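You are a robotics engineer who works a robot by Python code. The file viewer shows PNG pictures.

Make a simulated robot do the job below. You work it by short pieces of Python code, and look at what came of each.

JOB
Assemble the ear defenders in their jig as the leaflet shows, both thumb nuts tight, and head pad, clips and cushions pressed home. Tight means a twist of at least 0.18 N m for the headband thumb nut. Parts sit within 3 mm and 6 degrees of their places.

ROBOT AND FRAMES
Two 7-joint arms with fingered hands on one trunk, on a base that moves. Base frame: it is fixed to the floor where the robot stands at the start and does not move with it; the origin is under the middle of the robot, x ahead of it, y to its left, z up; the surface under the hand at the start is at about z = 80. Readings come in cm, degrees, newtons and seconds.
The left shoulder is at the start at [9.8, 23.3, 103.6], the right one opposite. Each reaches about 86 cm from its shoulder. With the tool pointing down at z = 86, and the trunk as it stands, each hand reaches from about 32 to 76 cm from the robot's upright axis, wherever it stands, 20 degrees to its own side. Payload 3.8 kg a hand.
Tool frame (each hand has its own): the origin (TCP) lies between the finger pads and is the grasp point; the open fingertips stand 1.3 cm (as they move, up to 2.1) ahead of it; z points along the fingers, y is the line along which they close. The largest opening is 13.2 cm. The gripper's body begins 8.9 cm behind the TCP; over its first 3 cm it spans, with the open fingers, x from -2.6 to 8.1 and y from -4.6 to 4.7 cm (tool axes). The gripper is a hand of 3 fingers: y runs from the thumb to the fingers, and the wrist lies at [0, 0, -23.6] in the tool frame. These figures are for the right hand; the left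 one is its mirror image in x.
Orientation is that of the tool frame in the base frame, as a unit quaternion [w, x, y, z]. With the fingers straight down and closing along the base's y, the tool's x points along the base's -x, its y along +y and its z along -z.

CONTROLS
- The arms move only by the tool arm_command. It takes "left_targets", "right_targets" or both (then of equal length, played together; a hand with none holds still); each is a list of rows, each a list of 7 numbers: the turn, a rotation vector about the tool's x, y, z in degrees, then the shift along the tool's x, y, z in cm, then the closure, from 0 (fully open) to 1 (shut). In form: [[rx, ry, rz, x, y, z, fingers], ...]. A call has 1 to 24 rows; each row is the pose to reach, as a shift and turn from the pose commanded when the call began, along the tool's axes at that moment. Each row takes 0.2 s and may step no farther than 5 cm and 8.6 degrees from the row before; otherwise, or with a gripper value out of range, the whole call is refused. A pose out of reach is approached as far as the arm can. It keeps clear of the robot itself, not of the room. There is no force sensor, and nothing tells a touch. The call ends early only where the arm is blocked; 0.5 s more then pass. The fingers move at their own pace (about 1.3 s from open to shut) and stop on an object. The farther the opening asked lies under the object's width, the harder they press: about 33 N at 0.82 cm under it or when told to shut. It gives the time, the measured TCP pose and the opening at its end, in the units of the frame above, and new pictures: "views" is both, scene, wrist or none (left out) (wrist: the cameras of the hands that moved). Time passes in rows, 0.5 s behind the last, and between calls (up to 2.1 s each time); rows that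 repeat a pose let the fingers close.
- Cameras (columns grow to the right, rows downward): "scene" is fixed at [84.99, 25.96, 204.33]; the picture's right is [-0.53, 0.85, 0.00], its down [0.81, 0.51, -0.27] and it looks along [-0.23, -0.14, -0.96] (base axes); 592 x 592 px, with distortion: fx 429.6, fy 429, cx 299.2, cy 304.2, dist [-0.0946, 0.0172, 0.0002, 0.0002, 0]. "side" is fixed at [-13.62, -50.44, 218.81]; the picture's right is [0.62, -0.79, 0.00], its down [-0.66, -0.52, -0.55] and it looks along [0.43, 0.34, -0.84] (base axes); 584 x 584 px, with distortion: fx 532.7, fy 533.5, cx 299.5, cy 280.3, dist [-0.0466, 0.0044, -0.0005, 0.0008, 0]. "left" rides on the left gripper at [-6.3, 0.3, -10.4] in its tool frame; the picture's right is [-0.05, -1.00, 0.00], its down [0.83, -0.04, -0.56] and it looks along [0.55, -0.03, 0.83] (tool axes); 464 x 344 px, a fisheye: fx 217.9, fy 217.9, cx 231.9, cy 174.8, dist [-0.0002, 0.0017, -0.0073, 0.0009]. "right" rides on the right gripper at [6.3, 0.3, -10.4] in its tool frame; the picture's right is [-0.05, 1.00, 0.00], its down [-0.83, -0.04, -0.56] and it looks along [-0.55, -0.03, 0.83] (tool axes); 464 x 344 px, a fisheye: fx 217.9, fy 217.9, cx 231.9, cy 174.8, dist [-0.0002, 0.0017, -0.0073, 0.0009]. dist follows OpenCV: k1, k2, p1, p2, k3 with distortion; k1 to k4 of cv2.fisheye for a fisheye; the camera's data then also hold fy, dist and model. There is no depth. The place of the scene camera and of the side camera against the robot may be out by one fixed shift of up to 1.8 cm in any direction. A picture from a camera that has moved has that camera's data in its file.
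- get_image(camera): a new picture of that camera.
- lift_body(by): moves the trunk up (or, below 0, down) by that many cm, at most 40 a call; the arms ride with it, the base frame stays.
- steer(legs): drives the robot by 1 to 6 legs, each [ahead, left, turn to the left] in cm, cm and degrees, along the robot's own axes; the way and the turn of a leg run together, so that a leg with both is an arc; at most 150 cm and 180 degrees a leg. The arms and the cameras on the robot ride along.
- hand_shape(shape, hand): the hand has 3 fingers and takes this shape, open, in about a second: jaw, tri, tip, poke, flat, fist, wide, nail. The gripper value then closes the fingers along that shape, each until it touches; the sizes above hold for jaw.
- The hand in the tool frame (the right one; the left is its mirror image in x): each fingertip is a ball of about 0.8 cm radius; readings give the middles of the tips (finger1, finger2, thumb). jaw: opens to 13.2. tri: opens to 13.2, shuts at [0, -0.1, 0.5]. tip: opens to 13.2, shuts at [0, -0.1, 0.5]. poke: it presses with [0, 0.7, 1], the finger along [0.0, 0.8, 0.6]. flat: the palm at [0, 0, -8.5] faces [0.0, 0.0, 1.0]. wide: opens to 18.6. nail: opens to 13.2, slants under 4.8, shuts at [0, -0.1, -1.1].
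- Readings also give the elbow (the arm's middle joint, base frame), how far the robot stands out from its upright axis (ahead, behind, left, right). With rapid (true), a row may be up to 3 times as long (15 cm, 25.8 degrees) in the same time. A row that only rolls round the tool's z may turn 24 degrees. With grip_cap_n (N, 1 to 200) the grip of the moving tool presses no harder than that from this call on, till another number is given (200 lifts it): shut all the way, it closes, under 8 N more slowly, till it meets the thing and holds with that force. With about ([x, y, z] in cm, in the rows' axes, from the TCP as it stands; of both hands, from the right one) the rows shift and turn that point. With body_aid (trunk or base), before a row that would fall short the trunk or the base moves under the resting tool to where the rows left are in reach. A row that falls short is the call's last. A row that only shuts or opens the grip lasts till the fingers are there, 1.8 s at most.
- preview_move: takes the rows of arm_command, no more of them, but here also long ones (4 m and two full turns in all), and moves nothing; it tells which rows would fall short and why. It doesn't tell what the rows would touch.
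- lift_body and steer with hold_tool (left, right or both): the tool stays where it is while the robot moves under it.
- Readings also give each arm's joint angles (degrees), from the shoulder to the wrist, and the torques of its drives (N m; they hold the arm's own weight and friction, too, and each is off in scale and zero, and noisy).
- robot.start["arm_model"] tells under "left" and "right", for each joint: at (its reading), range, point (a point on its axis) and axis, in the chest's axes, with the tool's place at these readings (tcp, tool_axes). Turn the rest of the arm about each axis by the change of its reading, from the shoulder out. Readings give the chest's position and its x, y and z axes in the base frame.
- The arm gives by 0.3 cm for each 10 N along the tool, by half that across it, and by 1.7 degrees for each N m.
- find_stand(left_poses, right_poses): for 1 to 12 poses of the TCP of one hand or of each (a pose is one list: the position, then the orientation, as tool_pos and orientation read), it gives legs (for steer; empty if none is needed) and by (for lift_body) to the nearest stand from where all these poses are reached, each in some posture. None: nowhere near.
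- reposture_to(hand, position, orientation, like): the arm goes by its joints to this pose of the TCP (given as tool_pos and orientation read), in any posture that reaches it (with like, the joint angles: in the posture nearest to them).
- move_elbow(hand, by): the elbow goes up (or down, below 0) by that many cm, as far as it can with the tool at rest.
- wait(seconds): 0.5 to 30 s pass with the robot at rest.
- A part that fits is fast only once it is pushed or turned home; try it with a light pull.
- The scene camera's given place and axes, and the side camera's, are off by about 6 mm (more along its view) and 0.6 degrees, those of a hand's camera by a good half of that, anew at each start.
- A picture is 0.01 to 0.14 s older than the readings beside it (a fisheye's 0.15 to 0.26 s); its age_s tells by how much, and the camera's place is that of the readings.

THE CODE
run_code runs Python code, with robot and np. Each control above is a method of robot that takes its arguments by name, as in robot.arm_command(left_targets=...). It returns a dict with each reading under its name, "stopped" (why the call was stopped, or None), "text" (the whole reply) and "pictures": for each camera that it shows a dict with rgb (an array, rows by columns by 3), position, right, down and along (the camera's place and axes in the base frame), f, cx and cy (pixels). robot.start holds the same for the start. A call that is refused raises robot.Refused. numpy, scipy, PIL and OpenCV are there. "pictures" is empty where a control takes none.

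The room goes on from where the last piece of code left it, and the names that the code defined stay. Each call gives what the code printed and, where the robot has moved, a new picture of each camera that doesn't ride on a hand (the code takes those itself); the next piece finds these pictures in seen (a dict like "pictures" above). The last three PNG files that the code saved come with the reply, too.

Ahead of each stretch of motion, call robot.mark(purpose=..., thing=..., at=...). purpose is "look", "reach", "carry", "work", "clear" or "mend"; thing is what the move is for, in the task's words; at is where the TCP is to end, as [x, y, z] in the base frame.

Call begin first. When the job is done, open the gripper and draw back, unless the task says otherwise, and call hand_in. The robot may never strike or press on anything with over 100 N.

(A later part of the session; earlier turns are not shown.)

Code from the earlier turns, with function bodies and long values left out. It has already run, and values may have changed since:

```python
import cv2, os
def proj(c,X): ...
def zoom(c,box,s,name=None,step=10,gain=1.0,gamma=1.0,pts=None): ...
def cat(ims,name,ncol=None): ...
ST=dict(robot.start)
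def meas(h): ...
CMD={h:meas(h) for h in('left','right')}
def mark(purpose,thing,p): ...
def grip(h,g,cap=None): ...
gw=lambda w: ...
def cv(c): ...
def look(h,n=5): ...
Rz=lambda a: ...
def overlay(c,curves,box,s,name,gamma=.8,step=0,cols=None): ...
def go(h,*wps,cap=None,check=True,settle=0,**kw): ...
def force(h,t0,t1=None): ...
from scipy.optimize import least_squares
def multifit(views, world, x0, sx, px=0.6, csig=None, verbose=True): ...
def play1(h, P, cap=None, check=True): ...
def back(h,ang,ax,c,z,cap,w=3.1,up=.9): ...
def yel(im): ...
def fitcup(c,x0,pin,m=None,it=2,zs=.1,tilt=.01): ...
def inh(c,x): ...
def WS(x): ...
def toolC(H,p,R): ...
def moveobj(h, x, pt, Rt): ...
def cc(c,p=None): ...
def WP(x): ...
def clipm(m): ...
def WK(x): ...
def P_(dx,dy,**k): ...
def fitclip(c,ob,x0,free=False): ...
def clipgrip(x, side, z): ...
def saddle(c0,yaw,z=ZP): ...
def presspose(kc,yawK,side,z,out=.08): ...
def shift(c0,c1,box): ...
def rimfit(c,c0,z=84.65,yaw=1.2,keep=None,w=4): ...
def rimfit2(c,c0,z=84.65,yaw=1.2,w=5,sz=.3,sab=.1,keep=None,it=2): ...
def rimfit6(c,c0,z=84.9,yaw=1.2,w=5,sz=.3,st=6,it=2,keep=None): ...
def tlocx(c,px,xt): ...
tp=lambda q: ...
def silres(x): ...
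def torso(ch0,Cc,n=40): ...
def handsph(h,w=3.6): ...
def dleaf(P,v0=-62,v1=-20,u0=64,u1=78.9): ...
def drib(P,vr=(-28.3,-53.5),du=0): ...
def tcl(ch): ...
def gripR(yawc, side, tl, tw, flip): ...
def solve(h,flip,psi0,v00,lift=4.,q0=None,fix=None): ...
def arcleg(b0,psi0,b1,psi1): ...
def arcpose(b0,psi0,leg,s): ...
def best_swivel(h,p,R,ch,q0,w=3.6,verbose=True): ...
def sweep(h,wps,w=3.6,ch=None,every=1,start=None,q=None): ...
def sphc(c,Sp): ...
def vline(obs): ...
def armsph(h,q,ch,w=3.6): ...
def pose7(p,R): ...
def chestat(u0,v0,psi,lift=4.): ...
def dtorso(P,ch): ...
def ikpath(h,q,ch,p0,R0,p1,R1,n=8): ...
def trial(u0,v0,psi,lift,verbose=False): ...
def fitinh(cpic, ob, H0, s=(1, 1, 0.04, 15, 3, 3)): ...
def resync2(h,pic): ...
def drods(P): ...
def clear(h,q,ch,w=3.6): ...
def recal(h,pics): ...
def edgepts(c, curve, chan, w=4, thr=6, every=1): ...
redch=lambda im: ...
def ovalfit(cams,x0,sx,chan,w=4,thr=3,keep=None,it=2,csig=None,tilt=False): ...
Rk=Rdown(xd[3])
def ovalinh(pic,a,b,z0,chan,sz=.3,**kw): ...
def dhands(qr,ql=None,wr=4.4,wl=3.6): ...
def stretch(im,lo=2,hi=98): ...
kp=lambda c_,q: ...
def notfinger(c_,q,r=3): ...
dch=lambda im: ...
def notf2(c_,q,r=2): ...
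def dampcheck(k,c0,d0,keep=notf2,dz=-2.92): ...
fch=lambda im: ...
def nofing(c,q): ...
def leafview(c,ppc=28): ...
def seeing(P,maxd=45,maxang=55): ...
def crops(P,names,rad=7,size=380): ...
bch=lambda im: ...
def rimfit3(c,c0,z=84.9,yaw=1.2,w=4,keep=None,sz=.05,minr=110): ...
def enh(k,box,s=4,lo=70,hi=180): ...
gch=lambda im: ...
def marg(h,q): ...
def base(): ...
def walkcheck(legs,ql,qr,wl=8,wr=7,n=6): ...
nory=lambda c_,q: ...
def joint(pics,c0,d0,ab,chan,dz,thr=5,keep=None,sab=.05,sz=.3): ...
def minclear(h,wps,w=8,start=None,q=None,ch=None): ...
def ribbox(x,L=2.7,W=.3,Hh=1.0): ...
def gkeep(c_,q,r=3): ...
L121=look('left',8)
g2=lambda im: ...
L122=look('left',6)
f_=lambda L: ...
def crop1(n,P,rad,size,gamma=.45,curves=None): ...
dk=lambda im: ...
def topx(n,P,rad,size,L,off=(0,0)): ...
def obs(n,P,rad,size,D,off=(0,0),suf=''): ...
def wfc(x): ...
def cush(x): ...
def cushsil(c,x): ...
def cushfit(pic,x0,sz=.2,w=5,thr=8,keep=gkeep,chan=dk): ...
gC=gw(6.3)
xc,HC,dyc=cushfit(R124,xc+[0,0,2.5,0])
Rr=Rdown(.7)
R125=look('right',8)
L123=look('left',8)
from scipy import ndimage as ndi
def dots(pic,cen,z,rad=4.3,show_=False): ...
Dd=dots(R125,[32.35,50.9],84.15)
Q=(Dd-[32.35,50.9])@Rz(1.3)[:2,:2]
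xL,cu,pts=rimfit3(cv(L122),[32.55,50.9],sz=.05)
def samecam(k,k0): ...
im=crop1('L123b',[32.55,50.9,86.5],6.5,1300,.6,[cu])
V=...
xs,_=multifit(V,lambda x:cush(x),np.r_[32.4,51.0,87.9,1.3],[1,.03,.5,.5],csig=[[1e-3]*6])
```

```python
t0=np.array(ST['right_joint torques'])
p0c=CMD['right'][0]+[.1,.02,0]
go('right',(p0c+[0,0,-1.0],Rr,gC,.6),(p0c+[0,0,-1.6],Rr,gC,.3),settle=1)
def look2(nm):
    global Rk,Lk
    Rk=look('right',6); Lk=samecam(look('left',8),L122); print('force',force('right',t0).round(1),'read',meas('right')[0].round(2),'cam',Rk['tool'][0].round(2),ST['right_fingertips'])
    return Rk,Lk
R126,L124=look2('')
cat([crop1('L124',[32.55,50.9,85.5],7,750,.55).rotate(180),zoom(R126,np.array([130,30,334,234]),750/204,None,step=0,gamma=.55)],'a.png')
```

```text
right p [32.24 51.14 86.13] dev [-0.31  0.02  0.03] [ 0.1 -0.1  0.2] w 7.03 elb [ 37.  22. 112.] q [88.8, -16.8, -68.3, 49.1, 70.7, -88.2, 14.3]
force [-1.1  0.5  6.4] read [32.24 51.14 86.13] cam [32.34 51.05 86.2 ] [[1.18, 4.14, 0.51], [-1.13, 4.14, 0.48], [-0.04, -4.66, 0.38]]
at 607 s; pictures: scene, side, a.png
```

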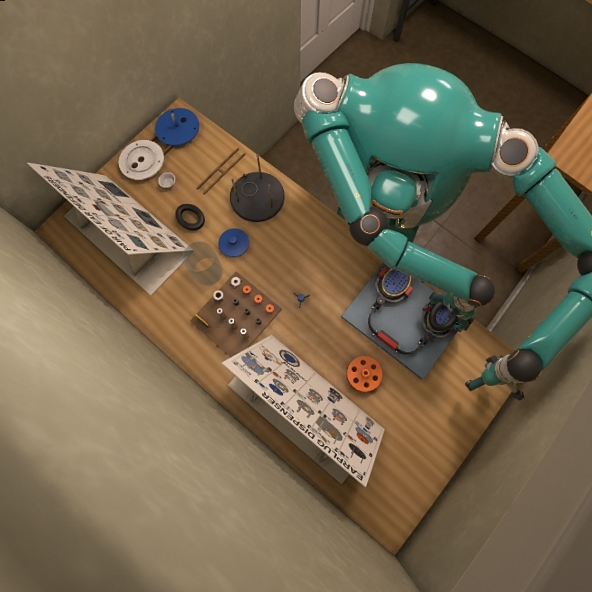

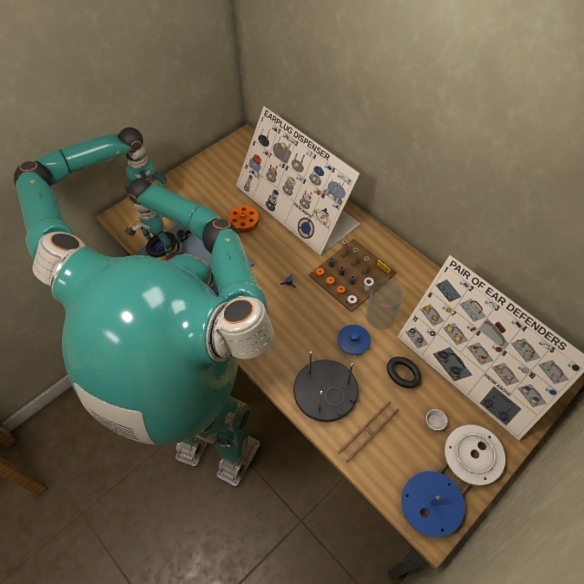

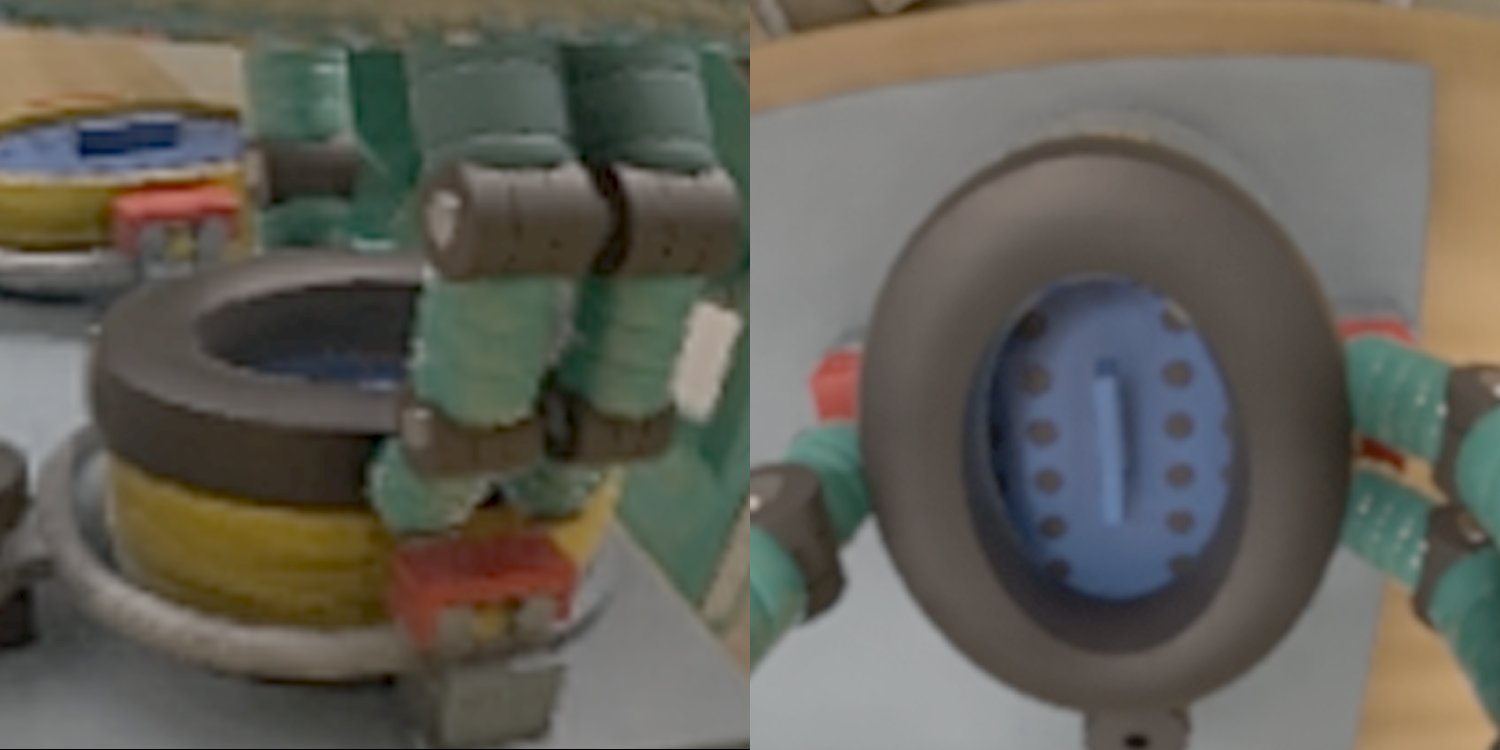

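```python
def cupfromdots(pic,c0,z=84.15,yaw=1.3):
    Dd=dots(pic,c0,z); G=np.array([(i,j) for j in(-2.21,-1.2,1.2,2.21) for i in range(-3,4) if abs(j)<2 or abs(i)<3],float)
    c=cv(pic); px=[proj(c,np.r_[d,z]) for d in Dd]
    Q=(Dd-c0)@Rz(yaw)[:2,:2]; idx=[np.linalg.norm(G-q,axis=1).argmin() for q in Q]; ok=[np.linalg.norm(G[i]-q)<.4 for i,q in zip(idx,Q)]
    f=lambda x:np.r_[np.concatenate([proj(c,np.r_[G[i],0]@Rz(x[3]).T+x[:3])-p for i,p,o in zip(idx,px,ok) if o])/.3,(x[2]-z)/.1]
    s=least_squares(f,np.r_[c0,z,yaw],loss='soft_l1'); return s.x,sum(ok)
for k in (R125,R126):
    xg,n=cupfromdots(k,np.array([32.5,50.9])); p,R=k['tool']
    print(xg.round(2),n,'cushion rel',(p+R@HC-xg[:3]).round(2),(p+R@[-.23,-.16,-.12]-xg[:3]).round(2),round(np.degrees(np.arctan2(R[1,1],R[0,1]))-90+dyc-xg[3],1))
xs2=xs+[0.1,0,-1.46,0]
crop1('L124',[32.55,50.9,85.5],6.5,1000,.55,[cu]+list(cush(xs2).values())).rotate(180).save('a.png')
```

```text
[32.49 50.91 84.29  0.74] 12 cushion rel [-0.19 -0.03  3.72] [-0.03 -0.03  3.47] 0.6
[32.55 50.89 84.38  0.75] 9 cushion rel [-0.14  0.    2.19] [ 0.02 -0.    1.94] 0.5
at 607 s; pictures: a.png
```

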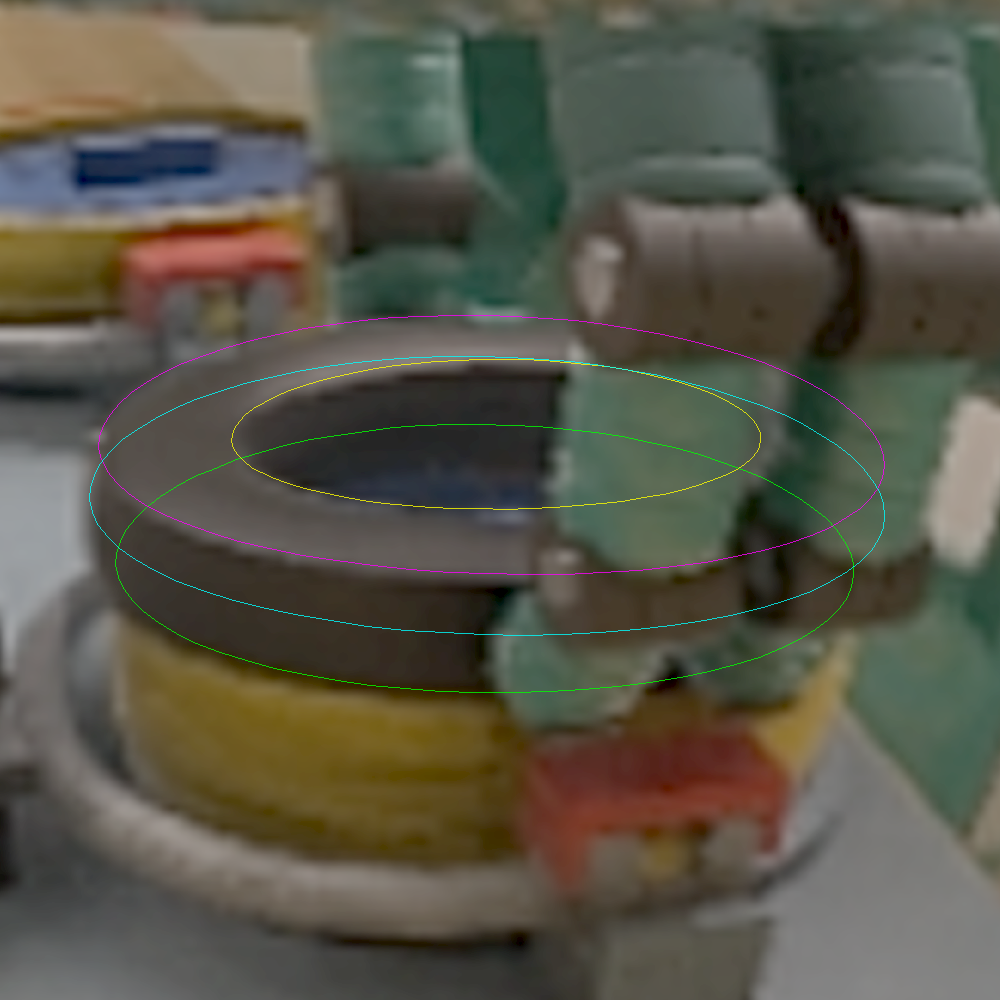

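```python
mark('work','cushion',p0c+[0,0,-1.9])
go('right',(p0c+[0,0,-2.15],Rr,gC,.25),settle=1,cap=33)
R127,L125=look2('')
cat([crop1(n,[32.55,50.9,85.5],7,750,.55).rotate(180) for n in('L124','L125')],'a.png')
for k in (R126,R127):
    xg,n=cupfromdots(k,np.array([32.5,50.9])); p,R=k['tool']; print((R.T@(xg[:3]-p)).round(2),n)
```

```text
right p [32.29 51.11 86.1 ] dev [-0.26 -0.01  0.55] [ 0.1 -0.   0.1] w 6.94 elb [ 37.  22. 112.] q [88.8, -17.1, -68.3, 48.5, 70.7, -88.1, 14.0]
force [-1.2 -0.4 16. ] read [32.29 51.11 86.1 ] cam [32.35 51.01 86.03] [[1.18, 4.14, 0.51], [-1.13, 4.14, 0.48], [-0.04, -4.66, 0.38]]
[-0.2  -0.15  1.82] 9
[-0.23 -0.17  1.71] 10
at 608 s; pictures: scene, side, a.png
```

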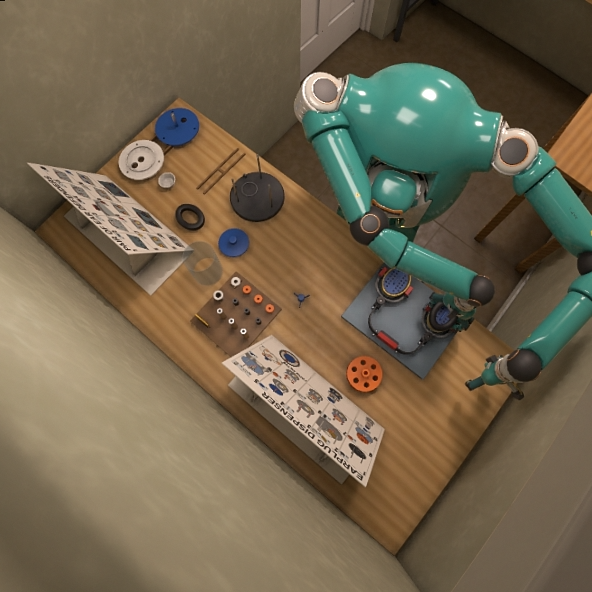

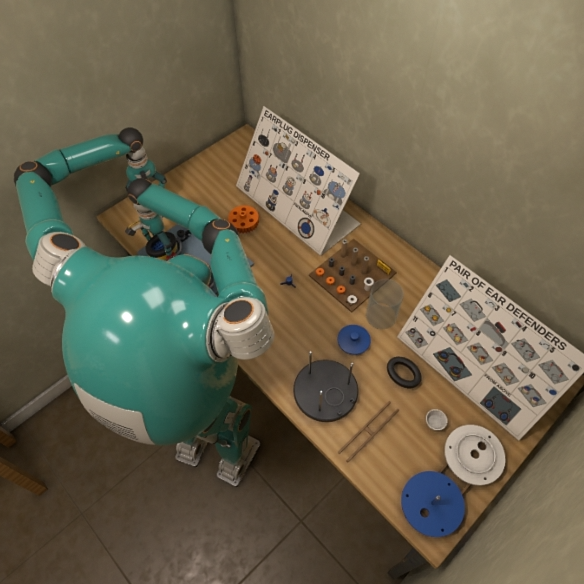

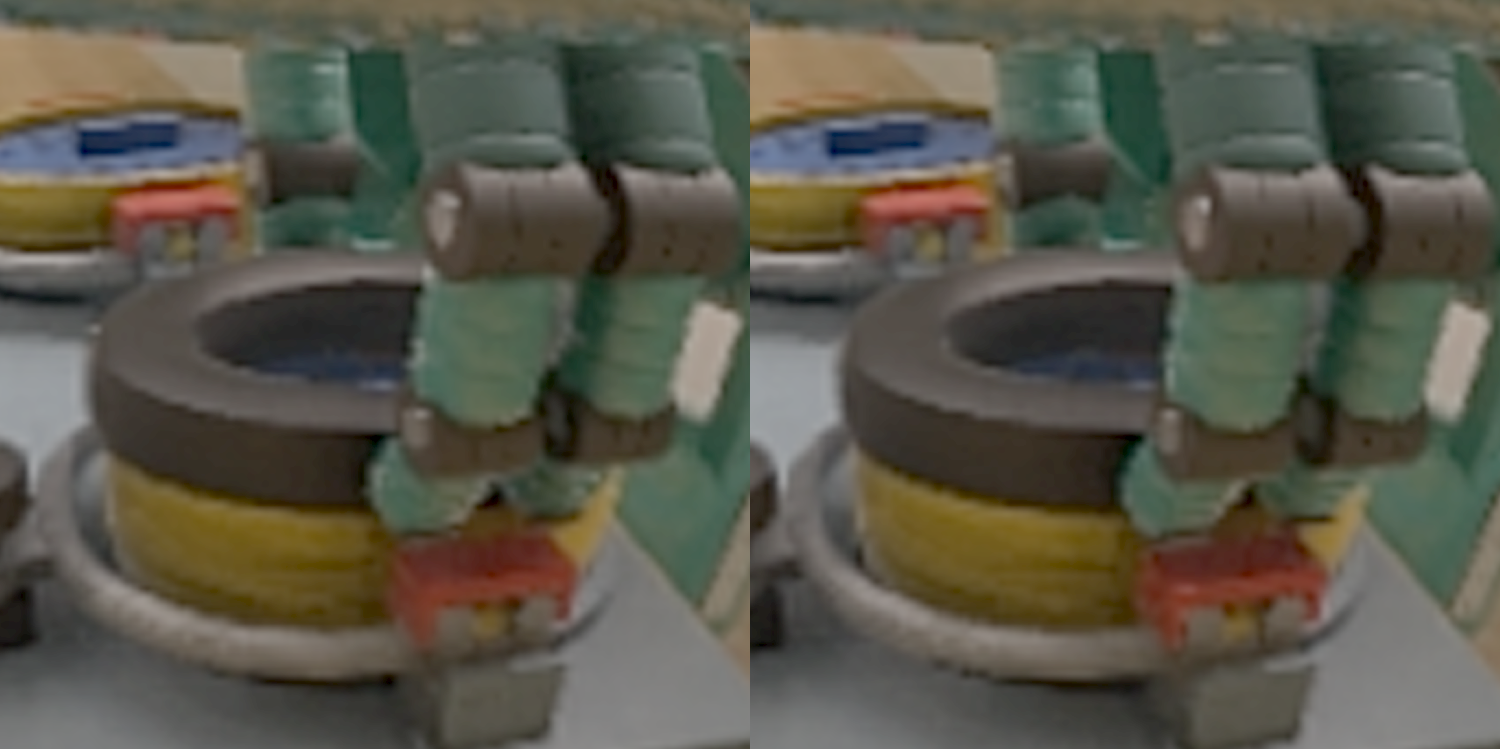

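```python
go('right',(p0c+[0,0,-3.1],Rr,gC,.3),settle=1)
R128,L126=look2('')
cat([crop1(n,[32.55,50.9,85.5],7,750,.55).rotate(180) for n in('L125','L126')],'a.png')
for k in (R128,):
    xg,n=cupfromdots(k,np.array([32.5,50.9])); p,R=k['tool']; print((R.T@(xg[:3]-p)).round(2),n)
cat([zoom(k,np.array([130,30,334,234]),750/204,None,step=0,gamma=.55) for k in (R127,R128)],'b.png')
```

```text
right p [32.27 51.27 85.9 ] dev [-0.28  0.15  1.3 ] [ 0.   0.2 -0.1] w 6.85 elb [ 37.  22. 112.] q [88.7, -17.5, -68.1, 47.6, 70.6, -87.7, 13.2]
force [-0.1  0.2 41.8] read [32.27 51.27 85.9 ] cam [32.37 51.13 85.87] [[1.24, 4.02, 0.38], [-1.23, 4.06, 0.5], [-0.06, -4.75, 0.2]]
[-0.25 -0.27  1.56] 11
at 609 s; pictures: scene, side, a.png, b.png
```

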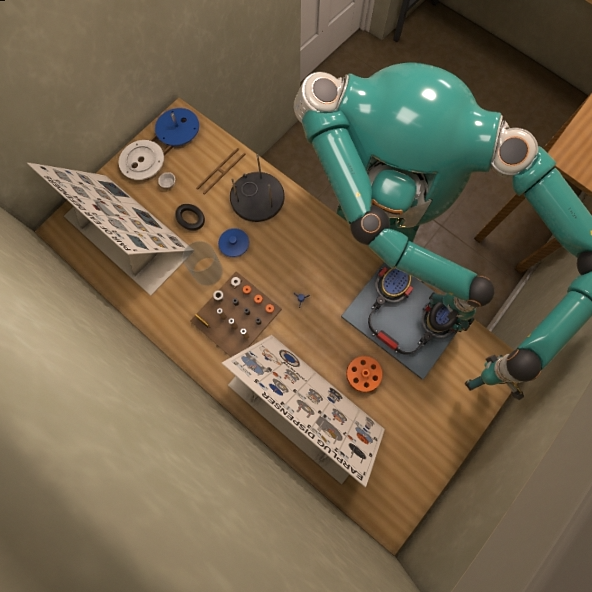

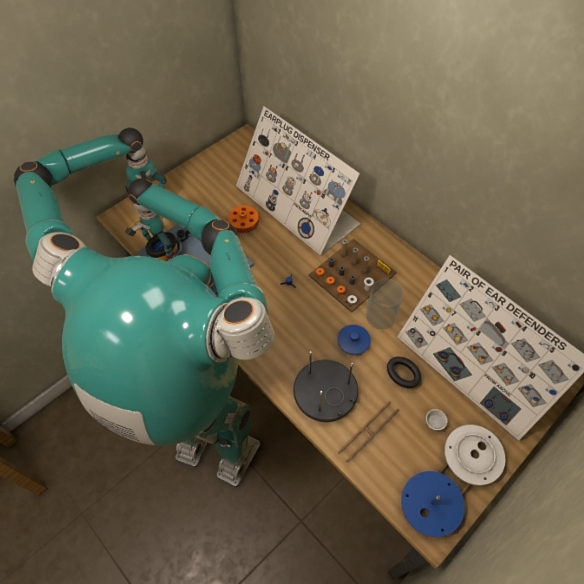

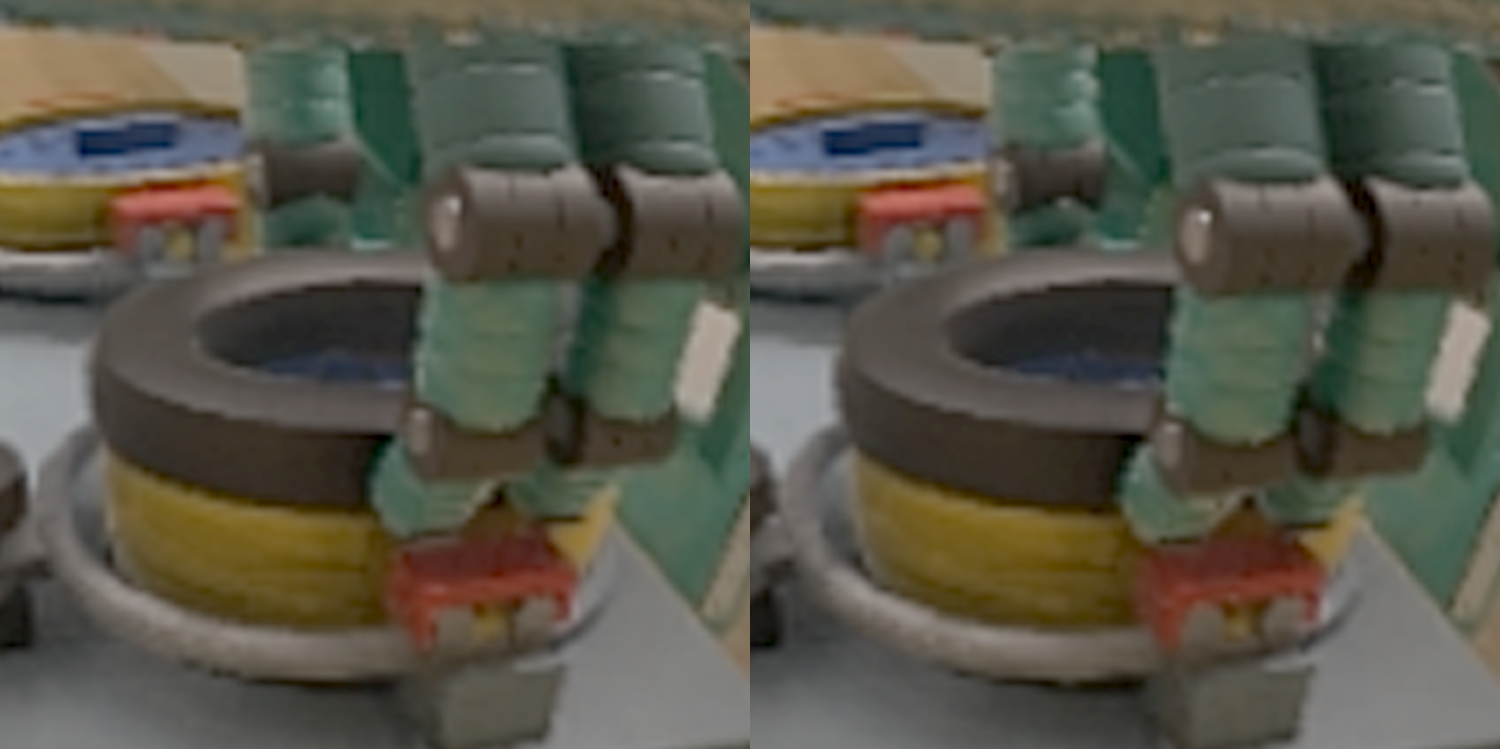

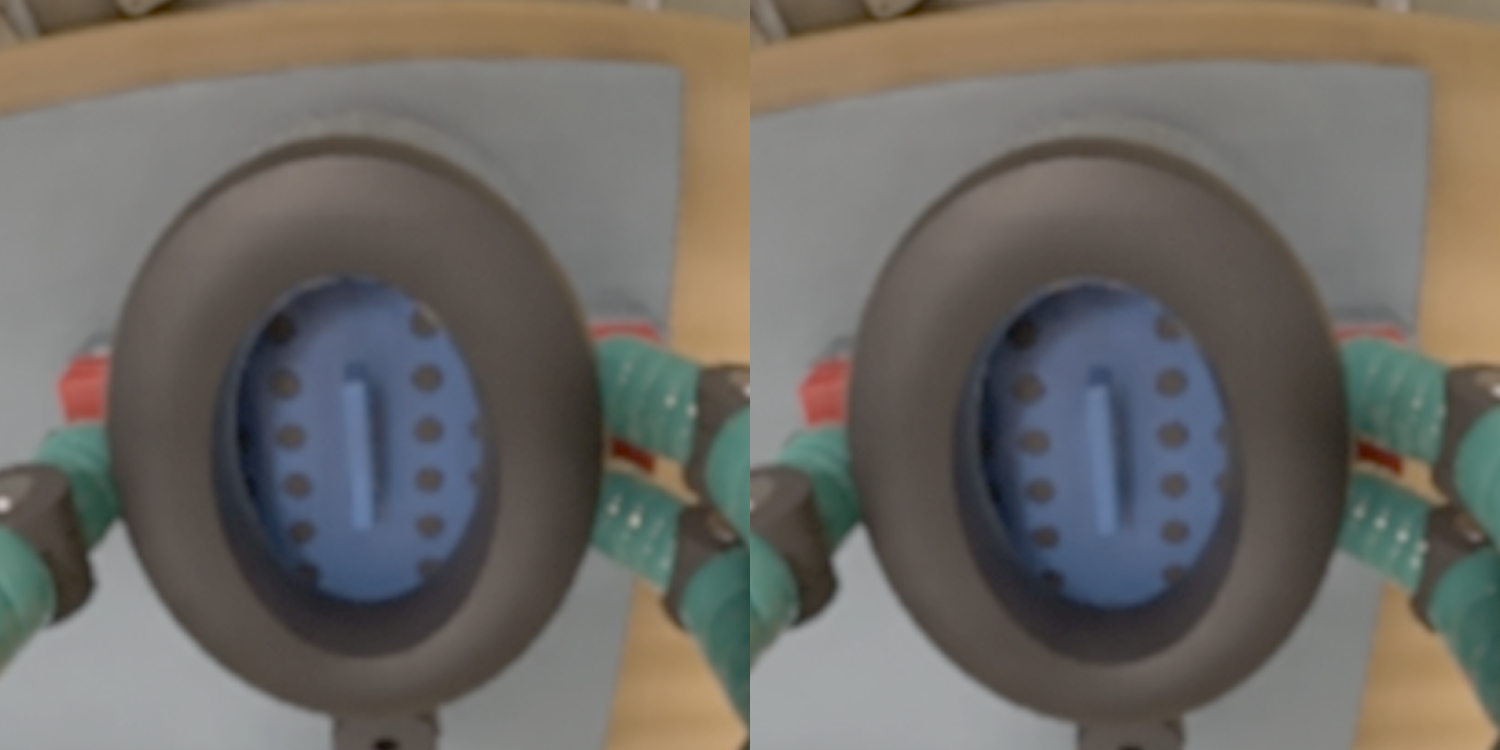

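```python
go('right',(p0c+[0,0,-1.7],Rr,gC,.6),(p0c+[0,0,-1.15],Rr,gC,.25),settle=1)
R129,L127=look2('')
cat([crop1(n,[32.55,50.9,85.5],7,750,.55).rotate(180) for n in('L124','L127')],'a.png')
xg,n=cupfromdots(R129,np.array([32.5,50.9]),z=84.4); p,R=R129['tool']; print((R.T@(xg[:3]-p)).round(2),n)
cat([zoom(k,np.array([130,30,334,234]),750/204,None,step=0,gamma=.55) for k in (R126,R129)],'b.png')
```

```text
right p [32.43 51.13 86.57] dev [-0.12  0.01  0.02] [0.2 0.2 0. ] w 6.91 elb [ 38.  22. 112.] q [89.8, -16.4, -69.1, 49.0, 72.6, -87.8, 14.3]
force [-0.8  0.2 -5.8] read [32.43 51.13 86.57] cam [32.44 51.13 86.62] [[1.15, 4.06, 0.53], [-1.19, 4.08, 0.54], [0.01, -4.63, 0.42]]
[-0.29 -0.26  1.91] 5
at 611 s; pictures: scene, side, a.png, b.png
```

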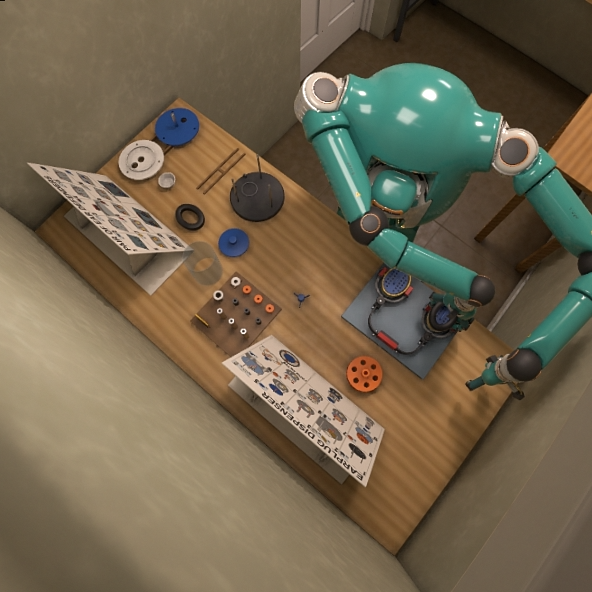

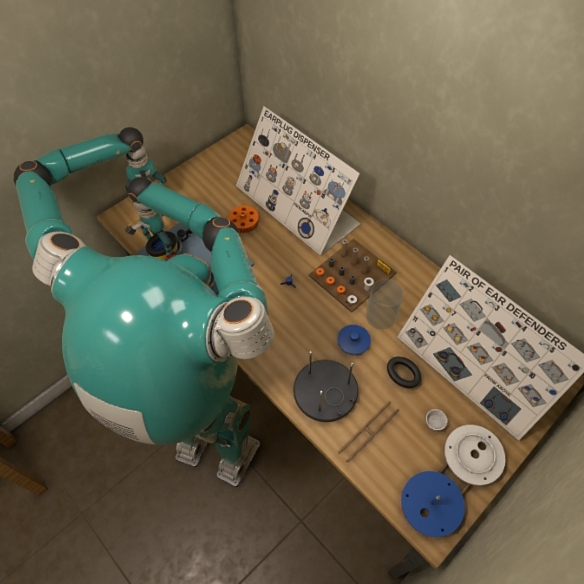

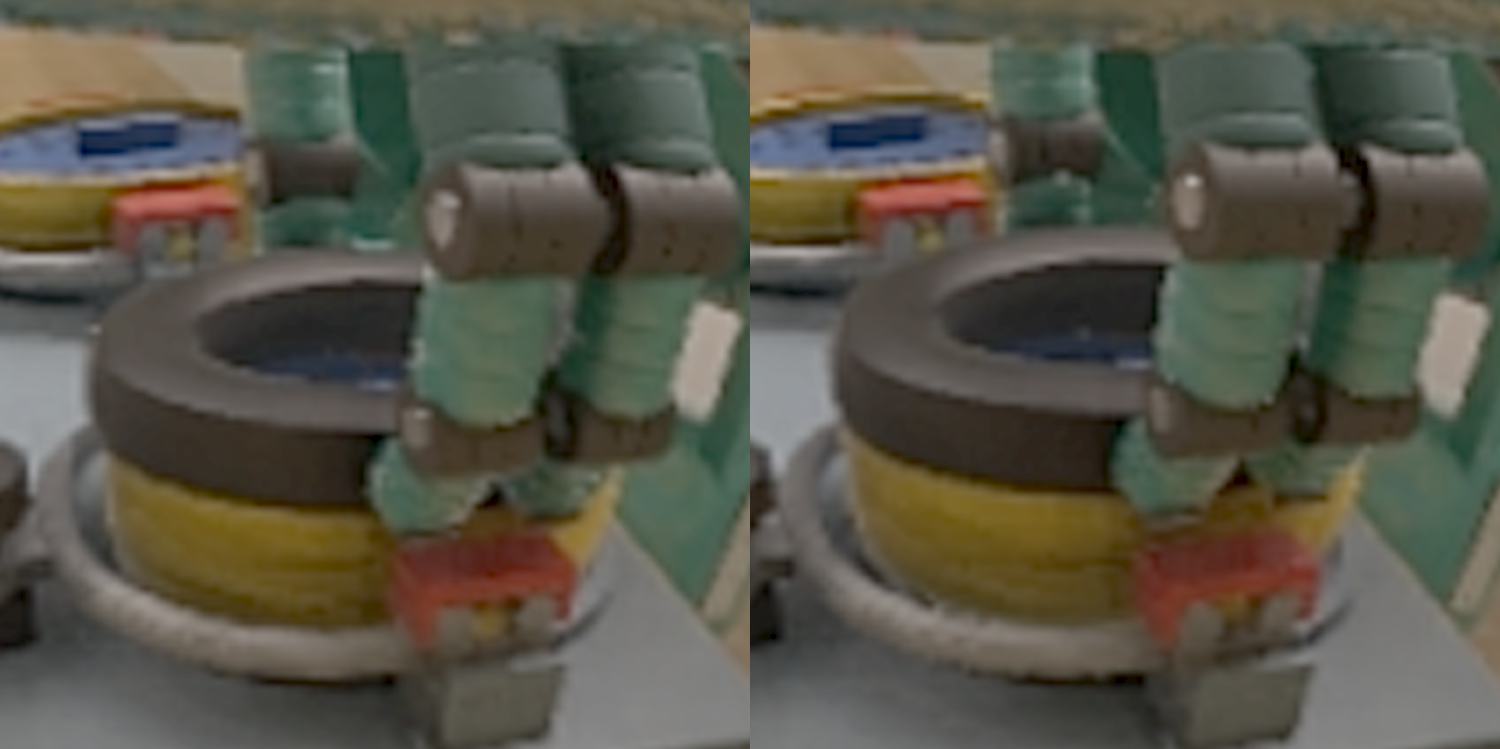

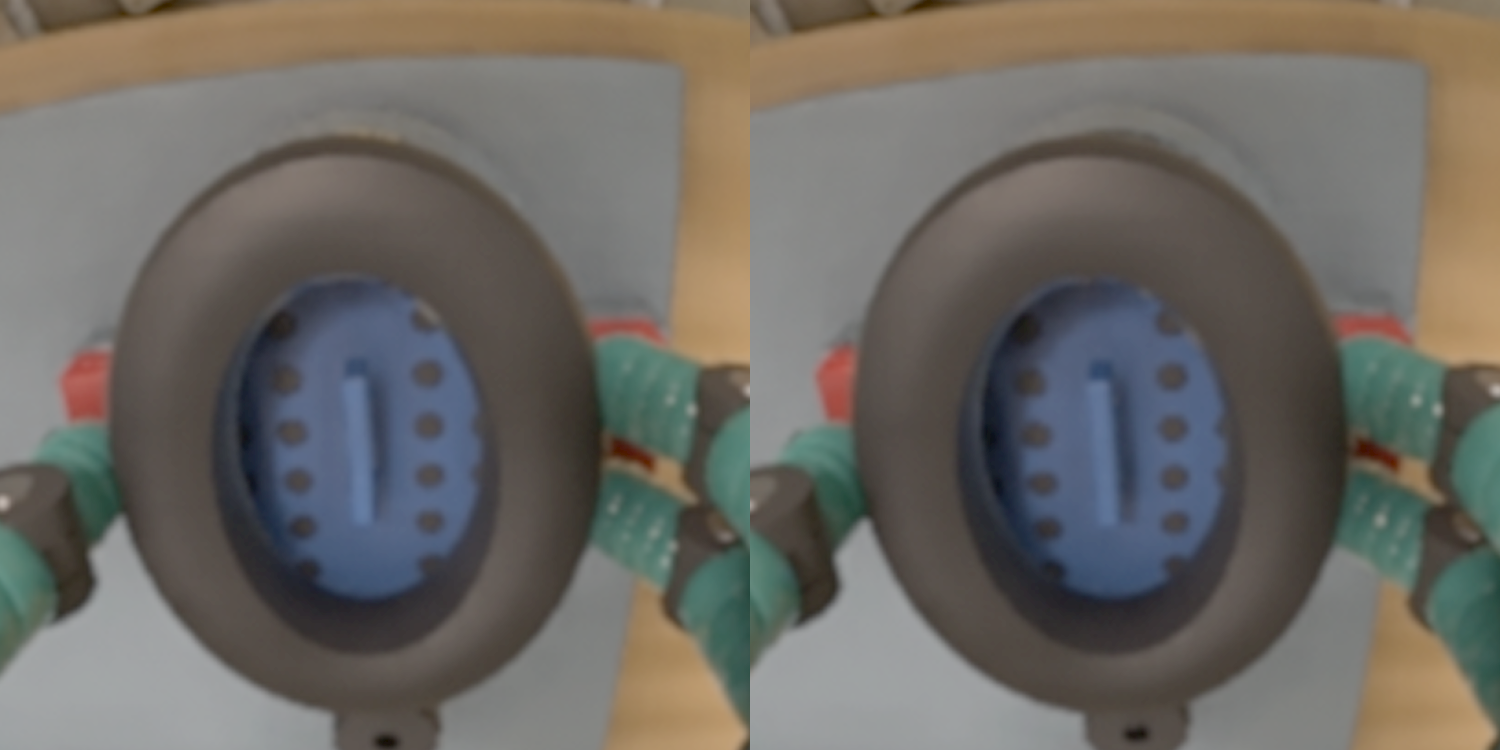

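```python
def dsh(k0,k1,P,r=4):
    c=cv(k0); uv=proj(c,np.array(P,float)); up=proj(c,np.array(P,float)+[0,0,.1])-uv
    g=np.arange(-r,r+.01,.5); X,Y=np.meshgrid(uv[0]+g,uv[1]+g)
    S=lambda k,d:cv2.remap(cv2.GaussianBlur(k['rgb'].astype(np.float32),(0,0),.6),(X+d[0]).astype(np.float32),(Y+d[1]).astype(np.float32),cv2.INTER_CUBIC)
    A=S(k0,(0,0)); A=A/A.mean(); hs=np.arange(-.3,.8,.02); e=[]
    for h in hs:
        B=S(k1,up*h*10); e.append(((B/B.mean()-A)**2).mean())
    return round(float(hs[np.argmin(e)]),2)
for nm,P in dict(rest=[32.3,56.6,81.6],jigedge=[30,57.8,80.7],clip=[32.3,56.2,83.9],yoke=[36,54.6,82.9],nut=[40.3,51.1,84.3],cushion=[35.5,53.6,86.4],seam=[35.5,53.8,85],rclip=[32.8,39,84.2],rrib=[32.85,34.2,84.8]).items(): print(nm,dsh(L124,L127,P),dsh(L124,L126,P))
cat([crop1(n,[35.5,52,83.5],3.5,700,.5).rotate(180) for n in('L124','L127')],'a.png')
```

```text
rest 0.06 -0.06
jigedge 0.04 -0.06
clip 0.1 -0.04
yoke 0.08 -0.04
nut 0.04 0.02
cushion 0.34 0.0
seam 0.32 0.0
rclip 0.2 0.02
rrib 0.22 0.04
at 611 s; pictures: a.png
```

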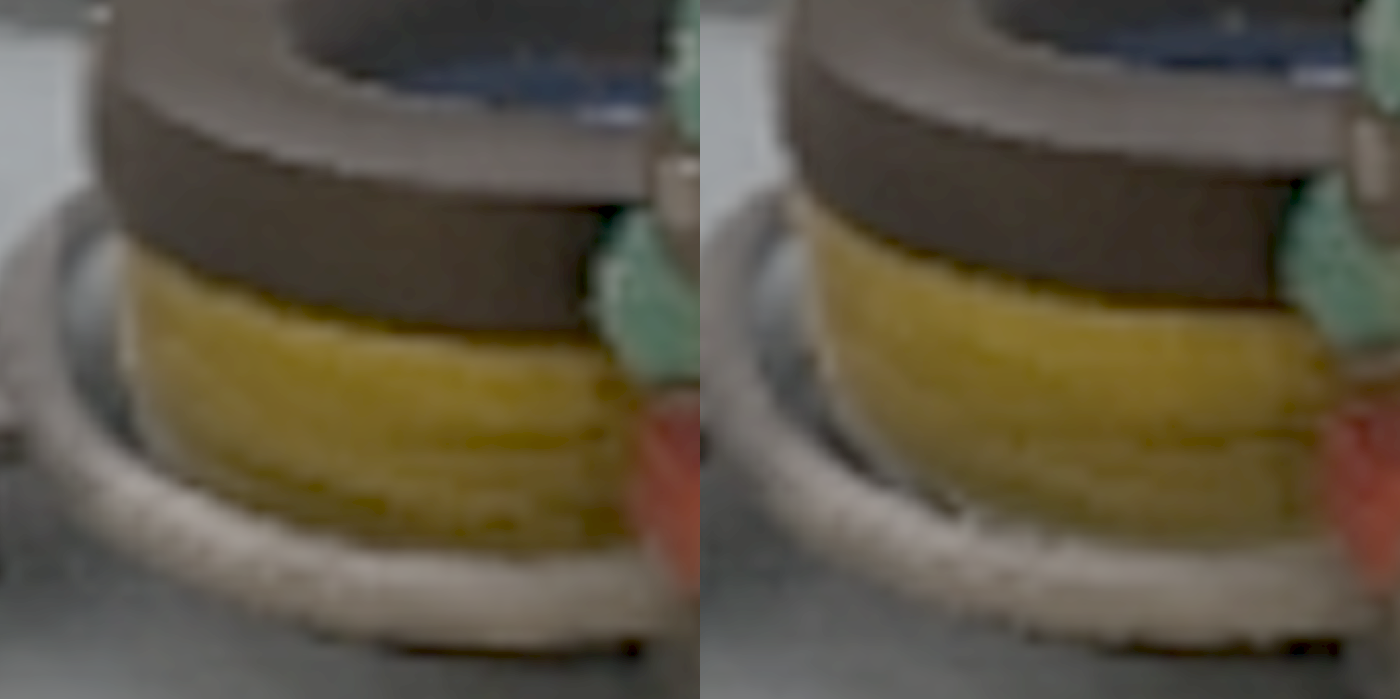

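```python
go('right',(p0c+[0,0,-.78],Rr,gC,.25),settle=1)
R130,L128=look2('')
for nm,P in dict(rest=[32.3,56.6,81.6],jigedge=[30,57.8,80.7],clip=[32.3,56.2,83.9],yoke=[36,54.6,82.9],nut=[40.3,51.1,84.3],cushion=[35.5,53.6,86.4],seam=[35.5,53.8,85],rclip=[32.8,39,84.2],rrib=[32.85,34.2,84.8]).items(): print(nm,dsh(L124,L128,P))
cat([crop1(n,[32.55,50.9,85.5],7,750,.55).rotate(180) for n in('L124','L128')],'a.png')
xg,n=cupfromdots(R130,np.array([32.5,50.9]),z=85); p,R=R130['tool']; print((R.T@(xg[:3]-p)).round(2),n)
```

```text
right p [32.26 51.21 86.76] dev [-0.29  0.09 -0.16] [0.2 0.2 0. ] w 6.92 elb [ 37.  22. 112.] q [90.0, -16.3, -68.9, 49.1, 72.7, -88.0, 14.3]
force [-0.8 -0.1 -3.1] read [32.26 51.21 86.76] cam [32.58 51.11 86.81] [[1.15, 4.06, 0.53], [-1.19, 4.08, 0.54], [0.01, -4.63, 0.42]]
rest 0.1
jigedge 0.1
clip 0.6
yoke 0.44
nut 0.42
cushion 0.66
seam 0.66
rclip 0.4
rrib 0.34
[-0.27 -0.25  1.85] 9
at 612 s; pictures: scene, side, a.png
```

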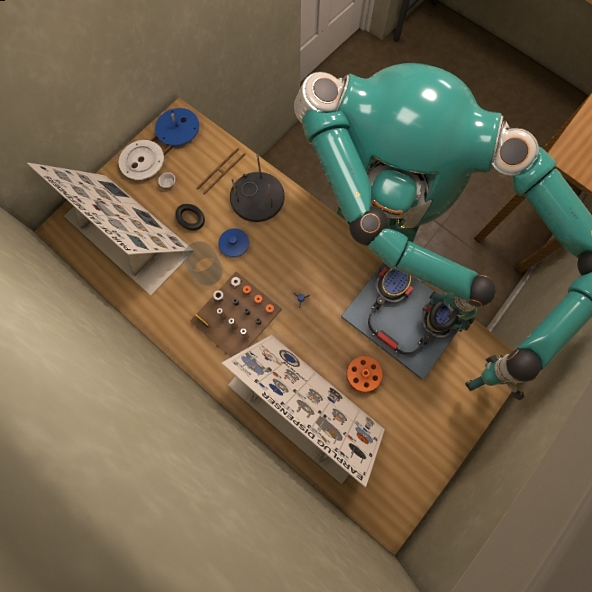

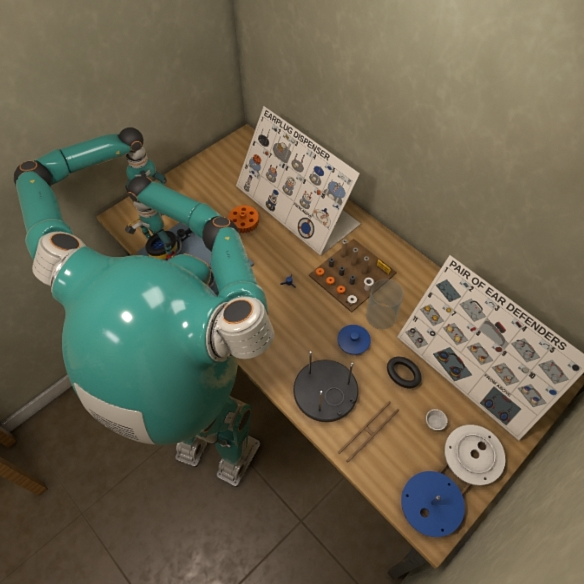

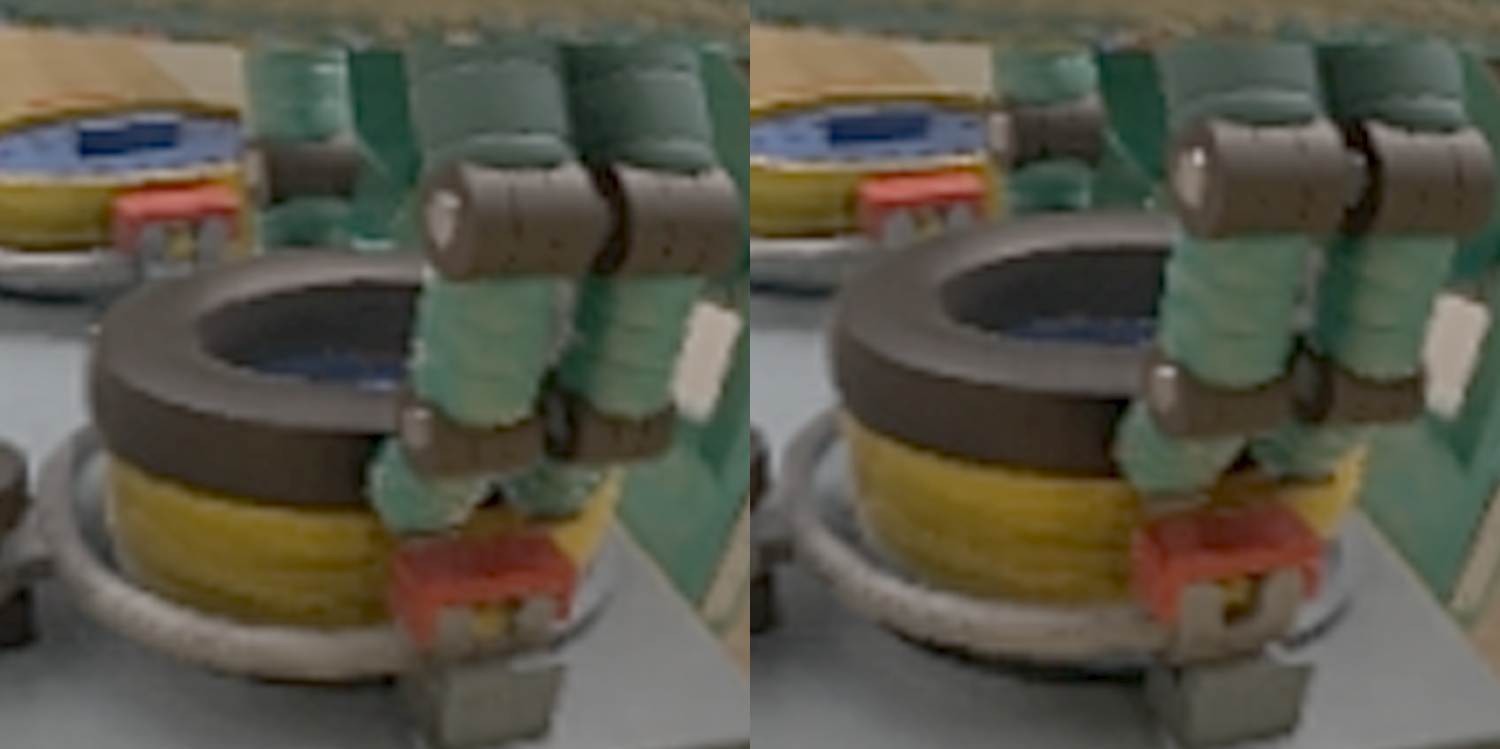

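```python
ps=p0c+[-.06,.1,-1.65]
go('right',(ps+[0,0,.45],Rr,gC,.3),(ps,Rr,gC,.25),settle=1); print(force('right',t0).round(1))
mark('clear','cushion',[38,47,91])
grip('right',gw(9.4))
go('right',(ps+[0.2,-.1,2.8],Rr,gw(9.4),1.5),([37.5,48.5,91],Rr,gw(9.6),3),settle=1)
R131=look('right',8); L129=samecam(look('left',8),L122)
for nm,P in dict(rest=[32.3,56.6,81.6],jigedge=[30,57.8,80.7],clip=[32.3,56.2,83.9],yoke=[36,54.6,82.9],nut=[40.3,51.1,84.3],cushion=[35.5,53.6,86.4],seam=[35.5,53.8,85],rclip=[32.8,39,84.2],rrib=[32.85,34.2,84.8]).items(): print(nm,dsh(L124,L129,P),dsh(L122,L129,P))
c=cv(R131); xg,n=cupfromdots(R131,np.array([32.5,50.9])); print(xg.round(2),n)
xc,_,_=cushfit(R131,[32.5,50.9,86.5,1.3],keep=lambda c_,q:gkeep(c_,q) and not (lambda a:(a[...,0]>a[...,1]*1.5).any())(c_['rgb'][int(q[1])-3:int(q[1])+5,int(q[0])-3:int(q[0])+5].astype(float)))
cen=proj(c,xc[:3]); box=np.r_[cen-[95,95],cen+[95,95]].round()
cat([crop1('L129',[32.55,50.9,85.5],7,760,.55).rotate(180),overlay(c,list(cush(xc).values()),box,4,None,gamma=.6)],'a.png')
```

```text
right p [32.35 51.17 86.16] dev [-0.14 -0.05  0.11] [ 0.1  0.2 -0.1] w 6.9 elb [ 37.  22. 112.] q [89.5, -17.0, -69.2, 48.0, 72.3, -87.3, 13.7]
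[-0.1  0.1  4.7]
right p [32.36 51.21 85.88] dev [-0.13 -0.01 -0.17] [0.3 0.3 0. ] w 9.53 elb [ 37.  22. 112.] q [89.4, -17.2, -69.4, 47.7, 72.3, -87.3, 13.6]
  tips [[1.23, 5.62, 0.55], [-1.19, 5.58, 0.55], [0.01, -5.62, 0.42]]
right p [37.41 48.41 90.71] dev [-0.09 -0.09 -0.29] [0.3 0.3 0. ] w 9.4 elb [ 42.  19. 114.] q [90.2, -6.6, -65.4, 59.1, 73.9, -93.3, 13.8]
rest 0.18 0.2
jigedge 0.16 0.16
clip -0.06 0.12
yoke 0.1 0.06
nut 0.16 0.16
cushion 0.18 0.5
seam 0.16 0.78
rclip 0.22 0.2
rrib 0.78 0.24
[32.75 50.96 84.2   1.11] 10
cushion [32.63 50.91 86.48  2.18] 33 in hand [4.8  2.51 4.26] 1.41
at 617 s; pictures: scene, side, a.png
```

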